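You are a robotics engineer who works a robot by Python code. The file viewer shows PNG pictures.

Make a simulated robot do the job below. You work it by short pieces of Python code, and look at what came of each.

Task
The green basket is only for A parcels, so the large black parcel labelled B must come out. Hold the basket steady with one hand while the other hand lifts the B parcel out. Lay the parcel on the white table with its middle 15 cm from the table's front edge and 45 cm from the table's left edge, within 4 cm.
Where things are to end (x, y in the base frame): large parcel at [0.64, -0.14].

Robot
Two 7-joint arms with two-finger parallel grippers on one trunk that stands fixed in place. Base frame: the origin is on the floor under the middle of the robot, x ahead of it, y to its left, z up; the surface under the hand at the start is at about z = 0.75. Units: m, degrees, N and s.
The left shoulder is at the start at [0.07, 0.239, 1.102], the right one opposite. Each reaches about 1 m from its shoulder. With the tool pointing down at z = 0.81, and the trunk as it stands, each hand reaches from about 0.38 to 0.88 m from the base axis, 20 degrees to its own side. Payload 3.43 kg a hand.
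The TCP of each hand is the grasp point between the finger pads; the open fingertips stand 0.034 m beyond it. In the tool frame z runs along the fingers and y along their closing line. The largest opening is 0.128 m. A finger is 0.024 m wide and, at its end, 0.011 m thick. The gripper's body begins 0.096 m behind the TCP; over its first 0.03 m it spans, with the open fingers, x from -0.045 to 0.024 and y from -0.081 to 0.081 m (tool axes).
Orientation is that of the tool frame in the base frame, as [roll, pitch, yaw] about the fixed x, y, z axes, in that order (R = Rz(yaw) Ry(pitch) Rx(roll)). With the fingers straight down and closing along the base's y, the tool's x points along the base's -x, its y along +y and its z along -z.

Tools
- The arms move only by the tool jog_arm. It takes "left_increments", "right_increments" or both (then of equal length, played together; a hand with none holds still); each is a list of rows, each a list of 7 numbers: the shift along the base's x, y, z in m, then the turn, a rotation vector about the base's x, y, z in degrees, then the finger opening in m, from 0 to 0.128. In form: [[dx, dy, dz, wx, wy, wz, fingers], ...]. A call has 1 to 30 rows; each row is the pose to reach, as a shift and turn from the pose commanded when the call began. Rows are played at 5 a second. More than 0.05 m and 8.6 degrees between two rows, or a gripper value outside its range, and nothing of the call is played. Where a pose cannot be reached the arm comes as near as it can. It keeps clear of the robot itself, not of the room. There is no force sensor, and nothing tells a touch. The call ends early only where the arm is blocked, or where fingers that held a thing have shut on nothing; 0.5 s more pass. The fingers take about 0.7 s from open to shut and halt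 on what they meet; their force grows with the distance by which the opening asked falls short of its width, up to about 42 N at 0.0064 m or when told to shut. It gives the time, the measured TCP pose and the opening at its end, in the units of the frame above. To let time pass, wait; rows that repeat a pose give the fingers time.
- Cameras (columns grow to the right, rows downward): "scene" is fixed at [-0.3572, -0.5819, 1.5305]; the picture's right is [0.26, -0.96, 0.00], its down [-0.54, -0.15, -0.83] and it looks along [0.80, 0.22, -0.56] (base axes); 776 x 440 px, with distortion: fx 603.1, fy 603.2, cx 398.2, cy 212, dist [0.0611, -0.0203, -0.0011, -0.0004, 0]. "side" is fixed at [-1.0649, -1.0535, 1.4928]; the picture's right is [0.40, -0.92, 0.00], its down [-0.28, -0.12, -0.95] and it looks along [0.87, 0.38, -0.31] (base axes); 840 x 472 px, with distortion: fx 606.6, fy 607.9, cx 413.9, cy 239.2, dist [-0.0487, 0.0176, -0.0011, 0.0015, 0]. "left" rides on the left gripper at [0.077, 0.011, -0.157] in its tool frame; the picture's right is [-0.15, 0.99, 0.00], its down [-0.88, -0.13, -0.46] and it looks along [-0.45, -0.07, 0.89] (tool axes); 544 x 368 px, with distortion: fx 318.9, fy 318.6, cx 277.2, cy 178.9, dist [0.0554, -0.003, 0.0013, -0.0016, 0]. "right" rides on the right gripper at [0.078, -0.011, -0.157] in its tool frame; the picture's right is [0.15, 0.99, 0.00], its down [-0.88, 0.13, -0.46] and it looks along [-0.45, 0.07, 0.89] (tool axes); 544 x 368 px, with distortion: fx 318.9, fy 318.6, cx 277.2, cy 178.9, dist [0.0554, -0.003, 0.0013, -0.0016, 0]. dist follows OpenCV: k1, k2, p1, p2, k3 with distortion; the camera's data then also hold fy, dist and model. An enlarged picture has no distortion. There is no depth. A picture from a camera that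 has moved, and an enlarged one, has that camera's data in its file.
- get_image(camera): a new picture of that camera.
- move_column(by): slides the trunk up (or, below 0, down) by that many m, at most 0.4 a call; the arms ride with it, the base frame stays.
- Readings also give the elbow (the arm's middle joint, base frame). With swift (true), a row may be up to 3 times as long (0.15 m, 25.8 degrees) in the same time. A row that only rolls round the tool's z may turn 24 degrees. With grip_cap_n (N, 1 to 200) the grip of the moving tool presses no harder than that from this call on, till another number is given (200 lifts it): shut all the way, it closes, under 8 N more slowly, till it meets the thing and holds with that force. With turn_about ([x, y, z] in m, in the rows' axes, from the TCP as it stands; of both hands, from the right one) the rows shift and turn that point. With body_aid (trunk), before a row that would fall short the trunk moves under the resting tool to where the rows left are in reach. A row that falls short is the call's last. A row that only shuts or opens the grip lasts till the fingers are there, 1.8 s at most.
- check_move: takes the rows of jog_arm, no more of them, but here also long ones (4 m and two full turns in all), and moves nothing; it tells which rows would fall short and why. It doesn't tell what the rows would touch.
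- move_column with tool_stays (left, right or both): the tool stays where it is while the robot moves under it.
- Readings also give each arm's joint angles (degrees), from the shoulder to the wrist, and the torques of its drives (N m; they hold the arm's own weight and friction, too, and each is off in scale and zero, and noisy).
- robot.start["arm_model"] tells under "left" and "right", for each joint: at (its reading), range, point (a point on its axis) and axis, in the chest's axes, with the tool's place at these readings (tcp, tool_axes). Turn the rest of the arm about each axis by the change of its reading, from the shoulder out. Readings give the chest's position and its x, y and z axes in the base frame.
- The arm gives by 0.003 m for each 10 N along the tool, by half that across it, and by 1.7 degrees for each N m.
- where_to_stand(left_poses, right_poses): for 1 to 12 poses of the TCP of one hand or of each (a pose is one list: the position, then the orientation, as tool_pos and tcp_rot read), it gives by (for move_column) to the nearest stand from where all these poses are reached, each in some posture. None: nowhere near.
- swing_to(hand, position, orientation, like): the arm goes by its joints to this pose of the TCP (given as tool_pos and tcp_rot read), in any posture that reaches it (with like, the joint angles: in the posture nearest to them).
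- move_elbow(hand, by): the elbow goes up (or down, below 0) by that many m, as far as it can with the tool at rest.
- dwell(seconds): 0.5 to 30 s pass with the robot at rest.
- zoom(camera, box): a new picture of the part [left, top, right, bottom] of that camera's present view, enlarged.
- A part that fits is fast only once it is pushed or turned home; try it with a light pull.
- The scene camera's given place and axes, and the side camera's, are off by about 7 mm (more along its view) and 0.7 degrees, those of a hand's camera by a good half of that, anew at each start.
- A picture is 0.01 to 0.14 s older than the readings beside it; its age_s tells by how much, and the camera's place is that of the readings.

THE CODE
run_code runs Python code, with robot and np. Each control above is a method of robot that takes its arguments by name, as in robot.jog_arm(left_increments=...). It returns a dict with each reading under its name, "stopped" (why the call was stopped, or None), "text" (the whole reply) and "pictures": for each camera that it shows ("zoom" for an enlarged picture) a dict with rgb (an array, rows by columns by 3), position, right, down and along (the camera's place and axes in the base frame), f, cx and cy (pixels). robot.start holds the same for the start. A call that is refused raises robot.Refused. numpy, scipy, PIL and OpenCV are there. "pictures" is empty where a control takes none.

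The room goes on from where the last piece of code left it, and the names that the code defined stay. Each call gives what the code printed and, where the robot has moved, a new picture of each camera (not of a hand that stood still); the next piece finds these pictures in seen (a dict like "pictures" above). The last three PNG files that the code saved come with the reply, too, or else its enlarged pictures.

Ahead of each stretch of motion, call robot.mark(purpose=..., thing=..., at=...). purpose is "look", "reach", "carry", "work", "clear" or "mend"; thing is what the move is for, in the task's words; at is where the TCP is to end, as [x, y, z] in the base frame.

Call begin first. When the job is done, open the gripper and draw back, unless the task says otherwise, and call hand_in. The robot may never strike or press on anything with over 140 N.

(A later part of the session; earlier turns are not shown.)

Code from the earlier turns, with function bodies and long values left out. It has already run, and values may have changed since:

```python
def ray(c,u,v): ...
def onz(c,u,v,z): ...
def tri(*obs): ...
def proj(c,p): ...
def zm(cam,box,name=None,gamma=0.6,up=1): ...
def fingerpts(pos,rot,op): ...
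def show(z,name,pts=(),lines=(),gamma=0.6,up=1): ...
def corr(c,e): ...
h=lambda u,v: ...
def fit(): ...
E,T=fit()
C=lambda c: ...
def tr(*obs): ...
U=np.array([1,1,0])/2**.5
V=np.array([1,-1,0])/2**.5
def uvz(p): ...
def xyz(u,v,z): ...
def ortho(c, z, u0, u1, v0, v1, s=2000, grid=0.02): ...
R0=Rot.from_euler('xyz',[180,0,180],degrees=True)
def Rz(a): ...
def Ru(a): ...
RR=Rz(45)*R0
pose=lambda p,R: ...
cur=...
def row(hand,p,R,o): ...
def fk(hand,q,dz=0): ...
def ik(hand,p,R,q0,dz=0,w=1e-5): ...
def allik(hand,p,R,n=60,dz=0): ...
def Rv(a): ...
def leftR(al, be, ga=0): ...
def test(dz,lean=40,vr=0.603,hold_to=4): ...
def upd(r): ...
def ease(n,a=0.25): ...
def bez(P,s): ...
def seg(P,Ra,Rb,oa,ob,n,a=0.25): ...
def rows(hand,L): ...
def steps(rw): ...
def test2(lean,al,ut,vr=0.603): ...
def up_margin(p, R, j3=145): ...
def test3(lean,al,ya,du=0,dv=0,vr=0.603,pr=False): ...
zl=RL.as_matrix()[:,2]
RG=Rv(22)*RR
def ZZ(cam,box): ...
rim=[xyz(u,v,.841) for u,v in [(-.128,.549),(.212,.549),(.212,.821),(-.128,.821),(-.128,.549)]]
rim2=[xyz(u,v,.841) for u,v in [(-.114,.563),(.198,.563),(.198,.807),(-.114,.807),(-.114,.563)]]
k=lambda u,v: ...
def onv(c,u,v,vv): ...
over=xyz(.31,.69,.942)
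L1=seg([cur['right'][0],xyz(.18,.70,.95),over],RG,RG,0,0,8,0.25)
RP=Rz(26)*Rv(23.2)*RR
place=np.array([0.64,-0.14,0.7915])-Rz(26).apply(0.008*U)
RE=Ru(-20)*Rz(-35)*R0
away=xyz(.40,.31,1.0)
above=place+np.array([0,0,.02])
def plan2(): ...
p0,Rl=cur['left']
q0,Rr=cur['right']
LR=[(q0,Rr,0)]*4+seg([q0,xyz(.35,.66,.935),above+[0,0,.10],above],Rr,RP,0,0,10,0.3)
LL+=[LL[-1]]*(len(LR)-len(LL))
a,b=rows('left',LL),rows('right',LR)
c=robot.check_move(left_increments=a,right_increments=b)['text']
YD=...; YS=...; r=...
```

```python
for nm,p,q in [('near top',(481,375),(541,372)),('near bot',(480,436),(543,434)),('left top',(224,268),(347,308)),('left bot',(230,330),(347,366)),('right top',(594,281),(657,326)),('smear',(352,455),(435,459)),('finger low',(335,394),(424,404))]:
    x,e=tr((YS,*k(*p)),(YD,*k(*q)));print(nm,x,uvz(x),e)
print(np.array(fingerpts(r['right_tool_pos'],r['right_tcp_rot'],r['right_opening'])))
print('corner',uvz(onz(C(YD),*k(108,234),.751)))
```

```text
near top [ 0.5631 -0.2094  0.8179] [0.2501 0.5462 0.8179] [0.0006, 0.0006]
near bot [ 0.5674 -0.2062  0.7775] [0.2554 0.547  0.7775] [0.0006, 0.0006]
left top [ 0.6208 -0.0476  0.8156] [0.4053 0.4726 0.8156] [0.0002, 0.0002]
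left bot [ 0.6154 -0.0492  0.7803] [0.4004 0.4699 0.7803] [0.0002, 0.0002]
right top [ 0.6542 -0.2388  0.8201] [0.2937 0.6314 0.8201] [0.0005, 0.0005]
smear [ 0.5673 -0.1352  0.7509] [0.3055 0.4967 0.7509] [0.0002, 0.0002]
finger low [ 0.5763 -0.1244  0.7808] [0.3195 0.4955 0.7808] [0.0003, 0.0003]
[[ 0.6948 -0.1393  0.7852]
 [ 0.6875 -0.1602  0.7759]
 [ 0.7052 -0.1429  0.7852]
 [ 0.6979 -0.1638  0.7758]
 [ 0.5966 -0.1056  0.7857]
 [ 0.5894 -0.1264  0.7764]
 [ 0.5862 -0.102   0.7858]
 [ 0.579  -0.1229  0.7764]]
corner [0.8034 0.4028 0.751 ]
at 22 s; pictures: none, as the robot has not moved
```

```python
q0,Rr=cur['right'];dn=q0+np.array([0.001,0.001,-0.026])
robot.mark(purpose='carry',thing='large black parcel labelled B',at=[float(x) for x in dn])
b=[[float(x) for x in (dn-q0)*s]+[0,0,0,0] for s in (0.35,0.72,0.92,1.0)]
r=robot.jog_arm(right_increments=b);upd(r)
YS2=ZZ('scene',[240,140,440,280]);YD2=ZZ('side',[300,200,450,310])
for z,nm in ((YS2,'a.png'),(YD2,'b.png')): show(C(z),nm,up=1.3)
```

```text
clock: 23.5
left_tool_pos: [0.5017, 0.06, 0.9998]
left_tcp_rot: [-176.9, 19.7, 145.5]
left_opening: 0.0698
left_joint angles: [84.9, 27.0, -122.9, 120.2, -134.9, 53.5, -103.4]
left_joint torques: [23.75, -3.53, 3.9, 4.09, -0.53, -0.23, -0.55]
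left_elbow: [0.4608, 0.4074, 1.3881]
right_tool_pos: [0.6391, -0.145, 0.7891]
right_tcp_rot: [180.0, 23.6, -109.0]
right_opening: 0.104
right_joint angles: [70.6, -19.8, 137.2, 62.8, 110.4, 49.3, 40.5]
right_joint torques: [26.85, -1.85, -4.67, -2.28, -0.2, -0.07, 0.28]
right_elbow: [0.4474, -0.1136, 1.2837]
right joints allow a turn about the tool's z of: [130.0, -60.0]
trunk travel left (down, up): [-0.922, 0.018]
chest position: [0.007, 0.0007, 1.4417]
chest axes: [[1.0, 0.0, -0.0044], [0.0, 1.0, -0.0005], [0.0044, 0.0005, 1.0]]
left uvz [0.3972 0.3123 0.9998] elbow [0.6139 0.0378 1.3881]
right uvz [0.3494 0.5544 0.7891] elbow [0.236  0.3967 1.2837]
at 24 s; pictures: scene, right, side, a.png, b.png
```

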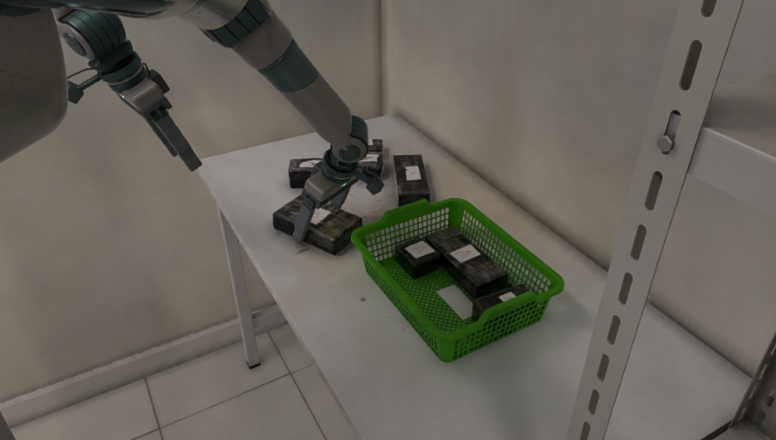

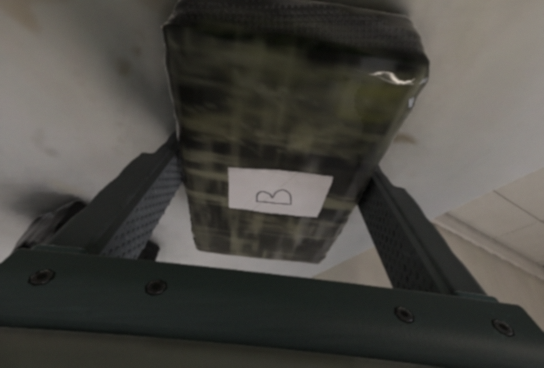

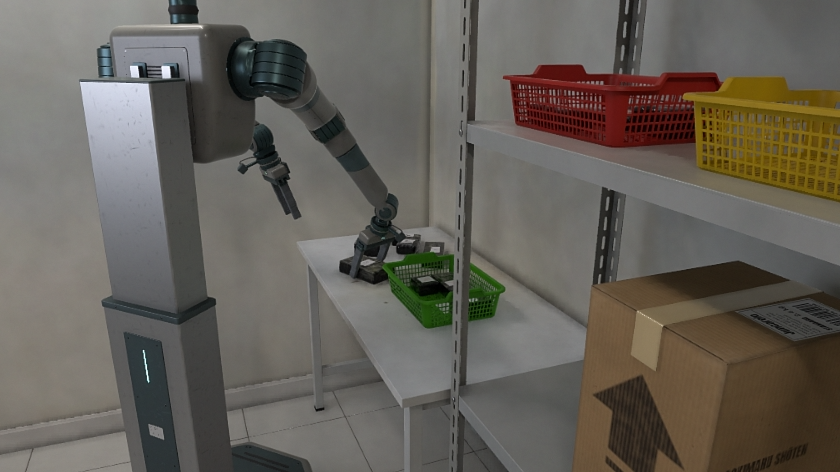

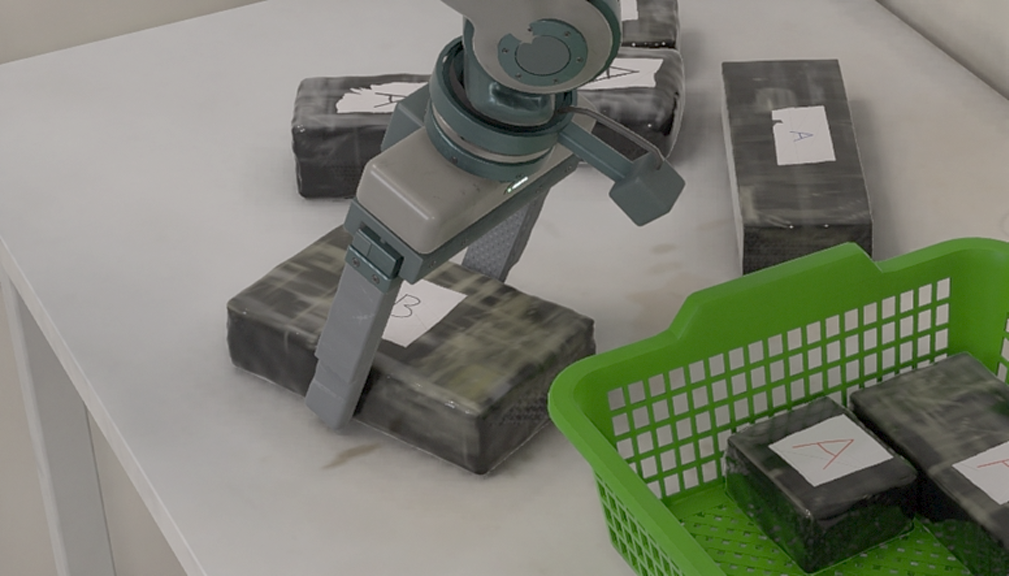

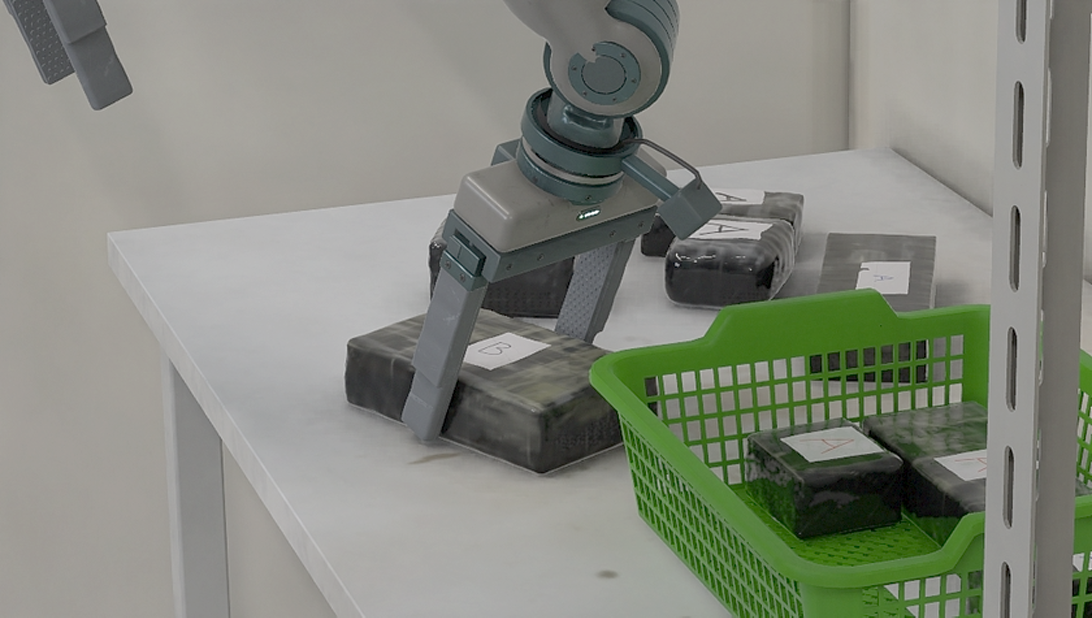

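```python
q0,Rr=cur['right'];zt=Rr.as_matrix()[:,2]
end=xyz(.28,.61,.95)
LR=seg([q0,q0-0.11*zt,end],Rr,Rr,.128,.128,7,0.3)
b=rows('right',LR);print(steps(b),[uvz(x[0]) for x in LR])
c=robot.check_move(right_increments=b)['text'];print(c)
if c.startswith('every'):
    robot.mark(purpose='clear',thing='large black parcel labelled B',at=[float(x) for x in end])
    r=robot.jog_arm(right_increments=[[0,0,0,0,0,0,.128]]);print(r['right_opening'])
    if r['right_opening']>0.12:
        r=robot.jog_arm(right_increments=b);upd(r)
    YS3=ZZ('scene',[240,140,440,280]);YD3=ZZ('side',[300,200,450,310])
    for z,nm in ((YS3,'a.png'),(YD3,'b.png')): show(C(z),nm,[np.array([.64,-.14,.795])],up=1.3)
    YB=ZZ('scene',[330,170,590,380]);_=show(C(YB),'c.png',[T[x] for x in ('A2','A2b','A3','A3b')],[rim,rim2],up=1.3)
```

```text
(np.float64(0.037671517441604754), np.float64(0.0)) [array([0.3461, 0.5561, 0.7973]), array([0.3363, 0.5614, 0.8219]), array([0.3225, 0.5703, 0.8556]), array([0.3083, 0.5812, 0.8888]), array([0.2939, 0.5945, 0.9209]), array([0.2835, 0.6059, 0.9429]), array([0.28, 0.61, 0.95])]
every row is in reach
0.1277
clock: 26.0
left_tool_pos: [0.5018, 0.0599, 0.9997]
left_tcp_rot: [-176.9, 19.7, 145.5]
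left_opening: 0.0698
left_joint angles: [84.9, 27.0, -122.9, 120.1, -134.9, 53.4, -103.4]
left_joint torques: [24.22, -3.66, 4.1, 4.92, -0.6, -0.07, -0.48]
left_elbow: [0.4608, 0.4074, 1.3881]
right_tool_pos: [0.6308, -0.235, 0.9501]
right_tcp_rot: [179.8, 23.0, -109.0]
right_opening: 0.1277
right_joint angles: [88.6, -20.2, 134.8, 88.2, 106.6, 63.7, 30.5]
right_joint torques: [28.02, 0.51, -6.73, -1.87, -0.02, 0.34, 0.24]
right_elbow: [0.4793, -0.1131, 1.4077]
right joints allow a turn about the tool's z of: [140.0, -200.0]
trunk travel left (down, up): [-0.922, 0.018]
chest position: [0.0072, 0.0006, 1.442]
chest axes: [[1.0, 0.0, -0.0046], [0.0, 1.0, -0.0004], [0.0046, 0.0004, 1.0]]
left uvz [0.3972 0.3125 0.9997] elbow [0.6139 0.0378 1.3881]
right uvz [0.2799 0.6122 0.9501] elbow [0.2589 0.4189 1.4077]
at 26 s; pictures: scene, right, side, a.png, b.png, c.png
```

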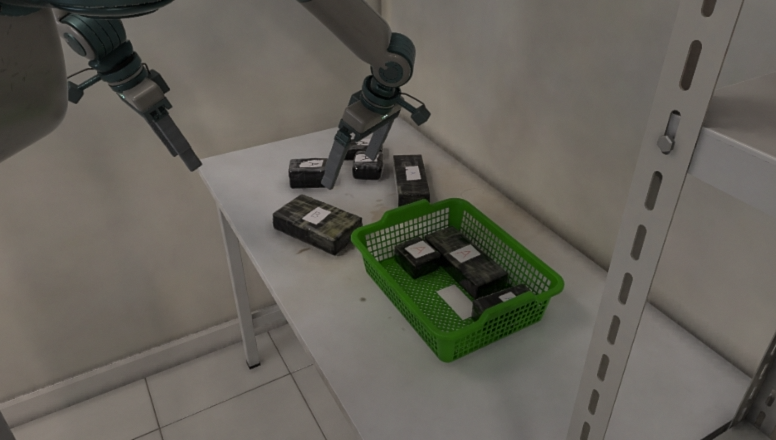

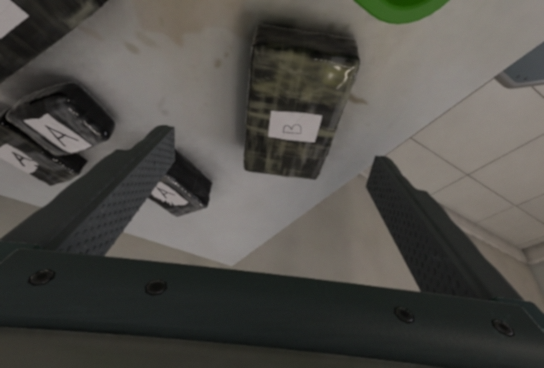

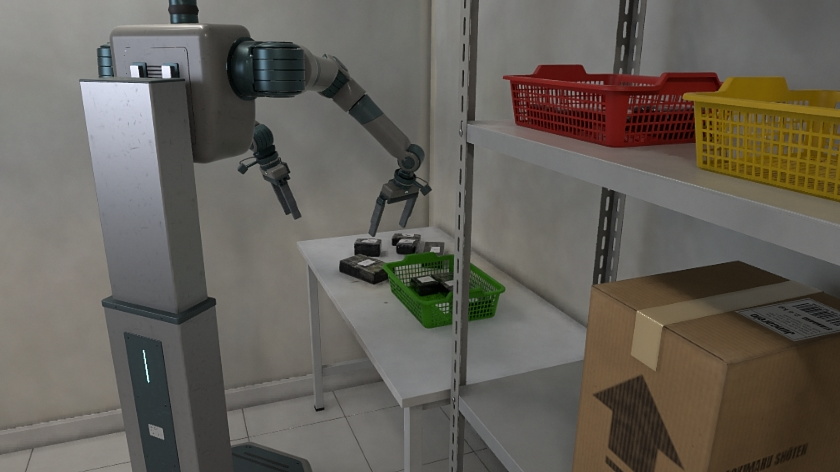

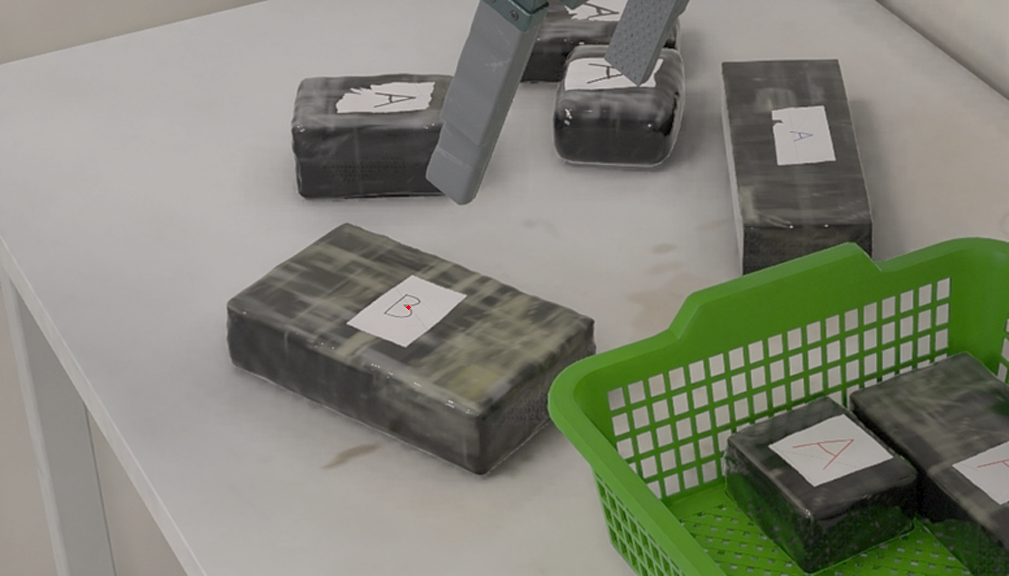

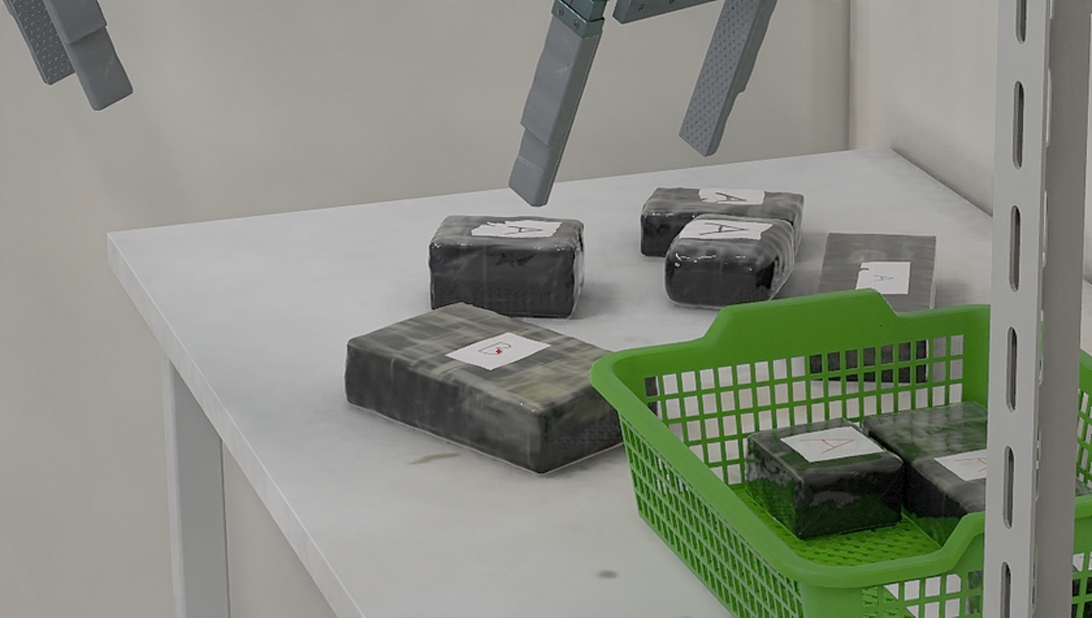

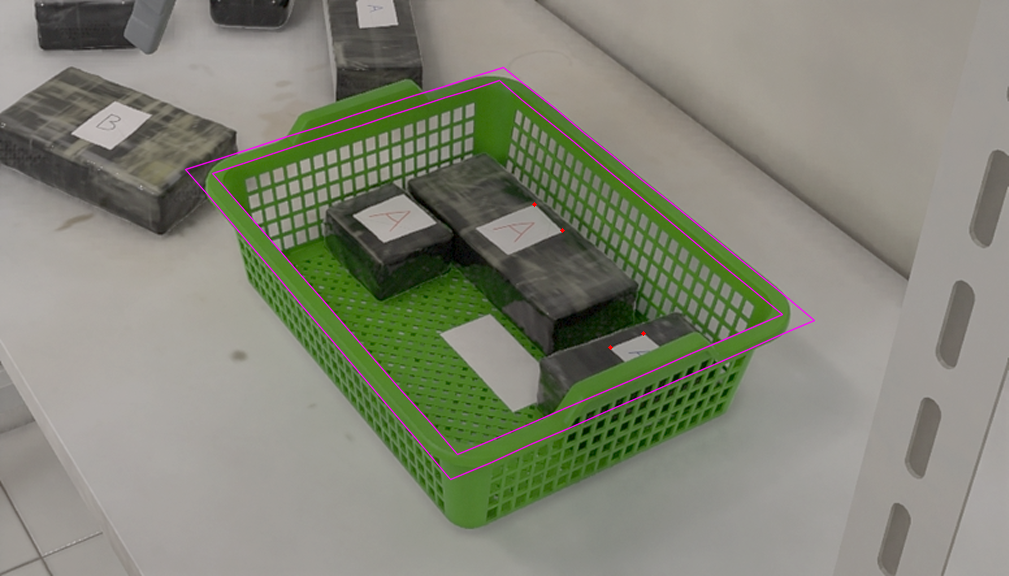

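```python
cs=[onz(C(YS3),*k(*p),0.793) for p in [(228,304),(347,224),(594,319),(481,413)]]
m=np.mean(cs,axis=0);print('middle',m,'from front',uvz(m)[1]-0.400,'from left',0.804-uvz(m)[0])
```

```text
middle [ 0.6386 -0.1419  0.793 ] from front 0.15192483479856977 from left 0.4528133902334257
at 26 s; pictures: none, as the robot has not moved
```

Request:
hand_in()

```text
Handed in.
```

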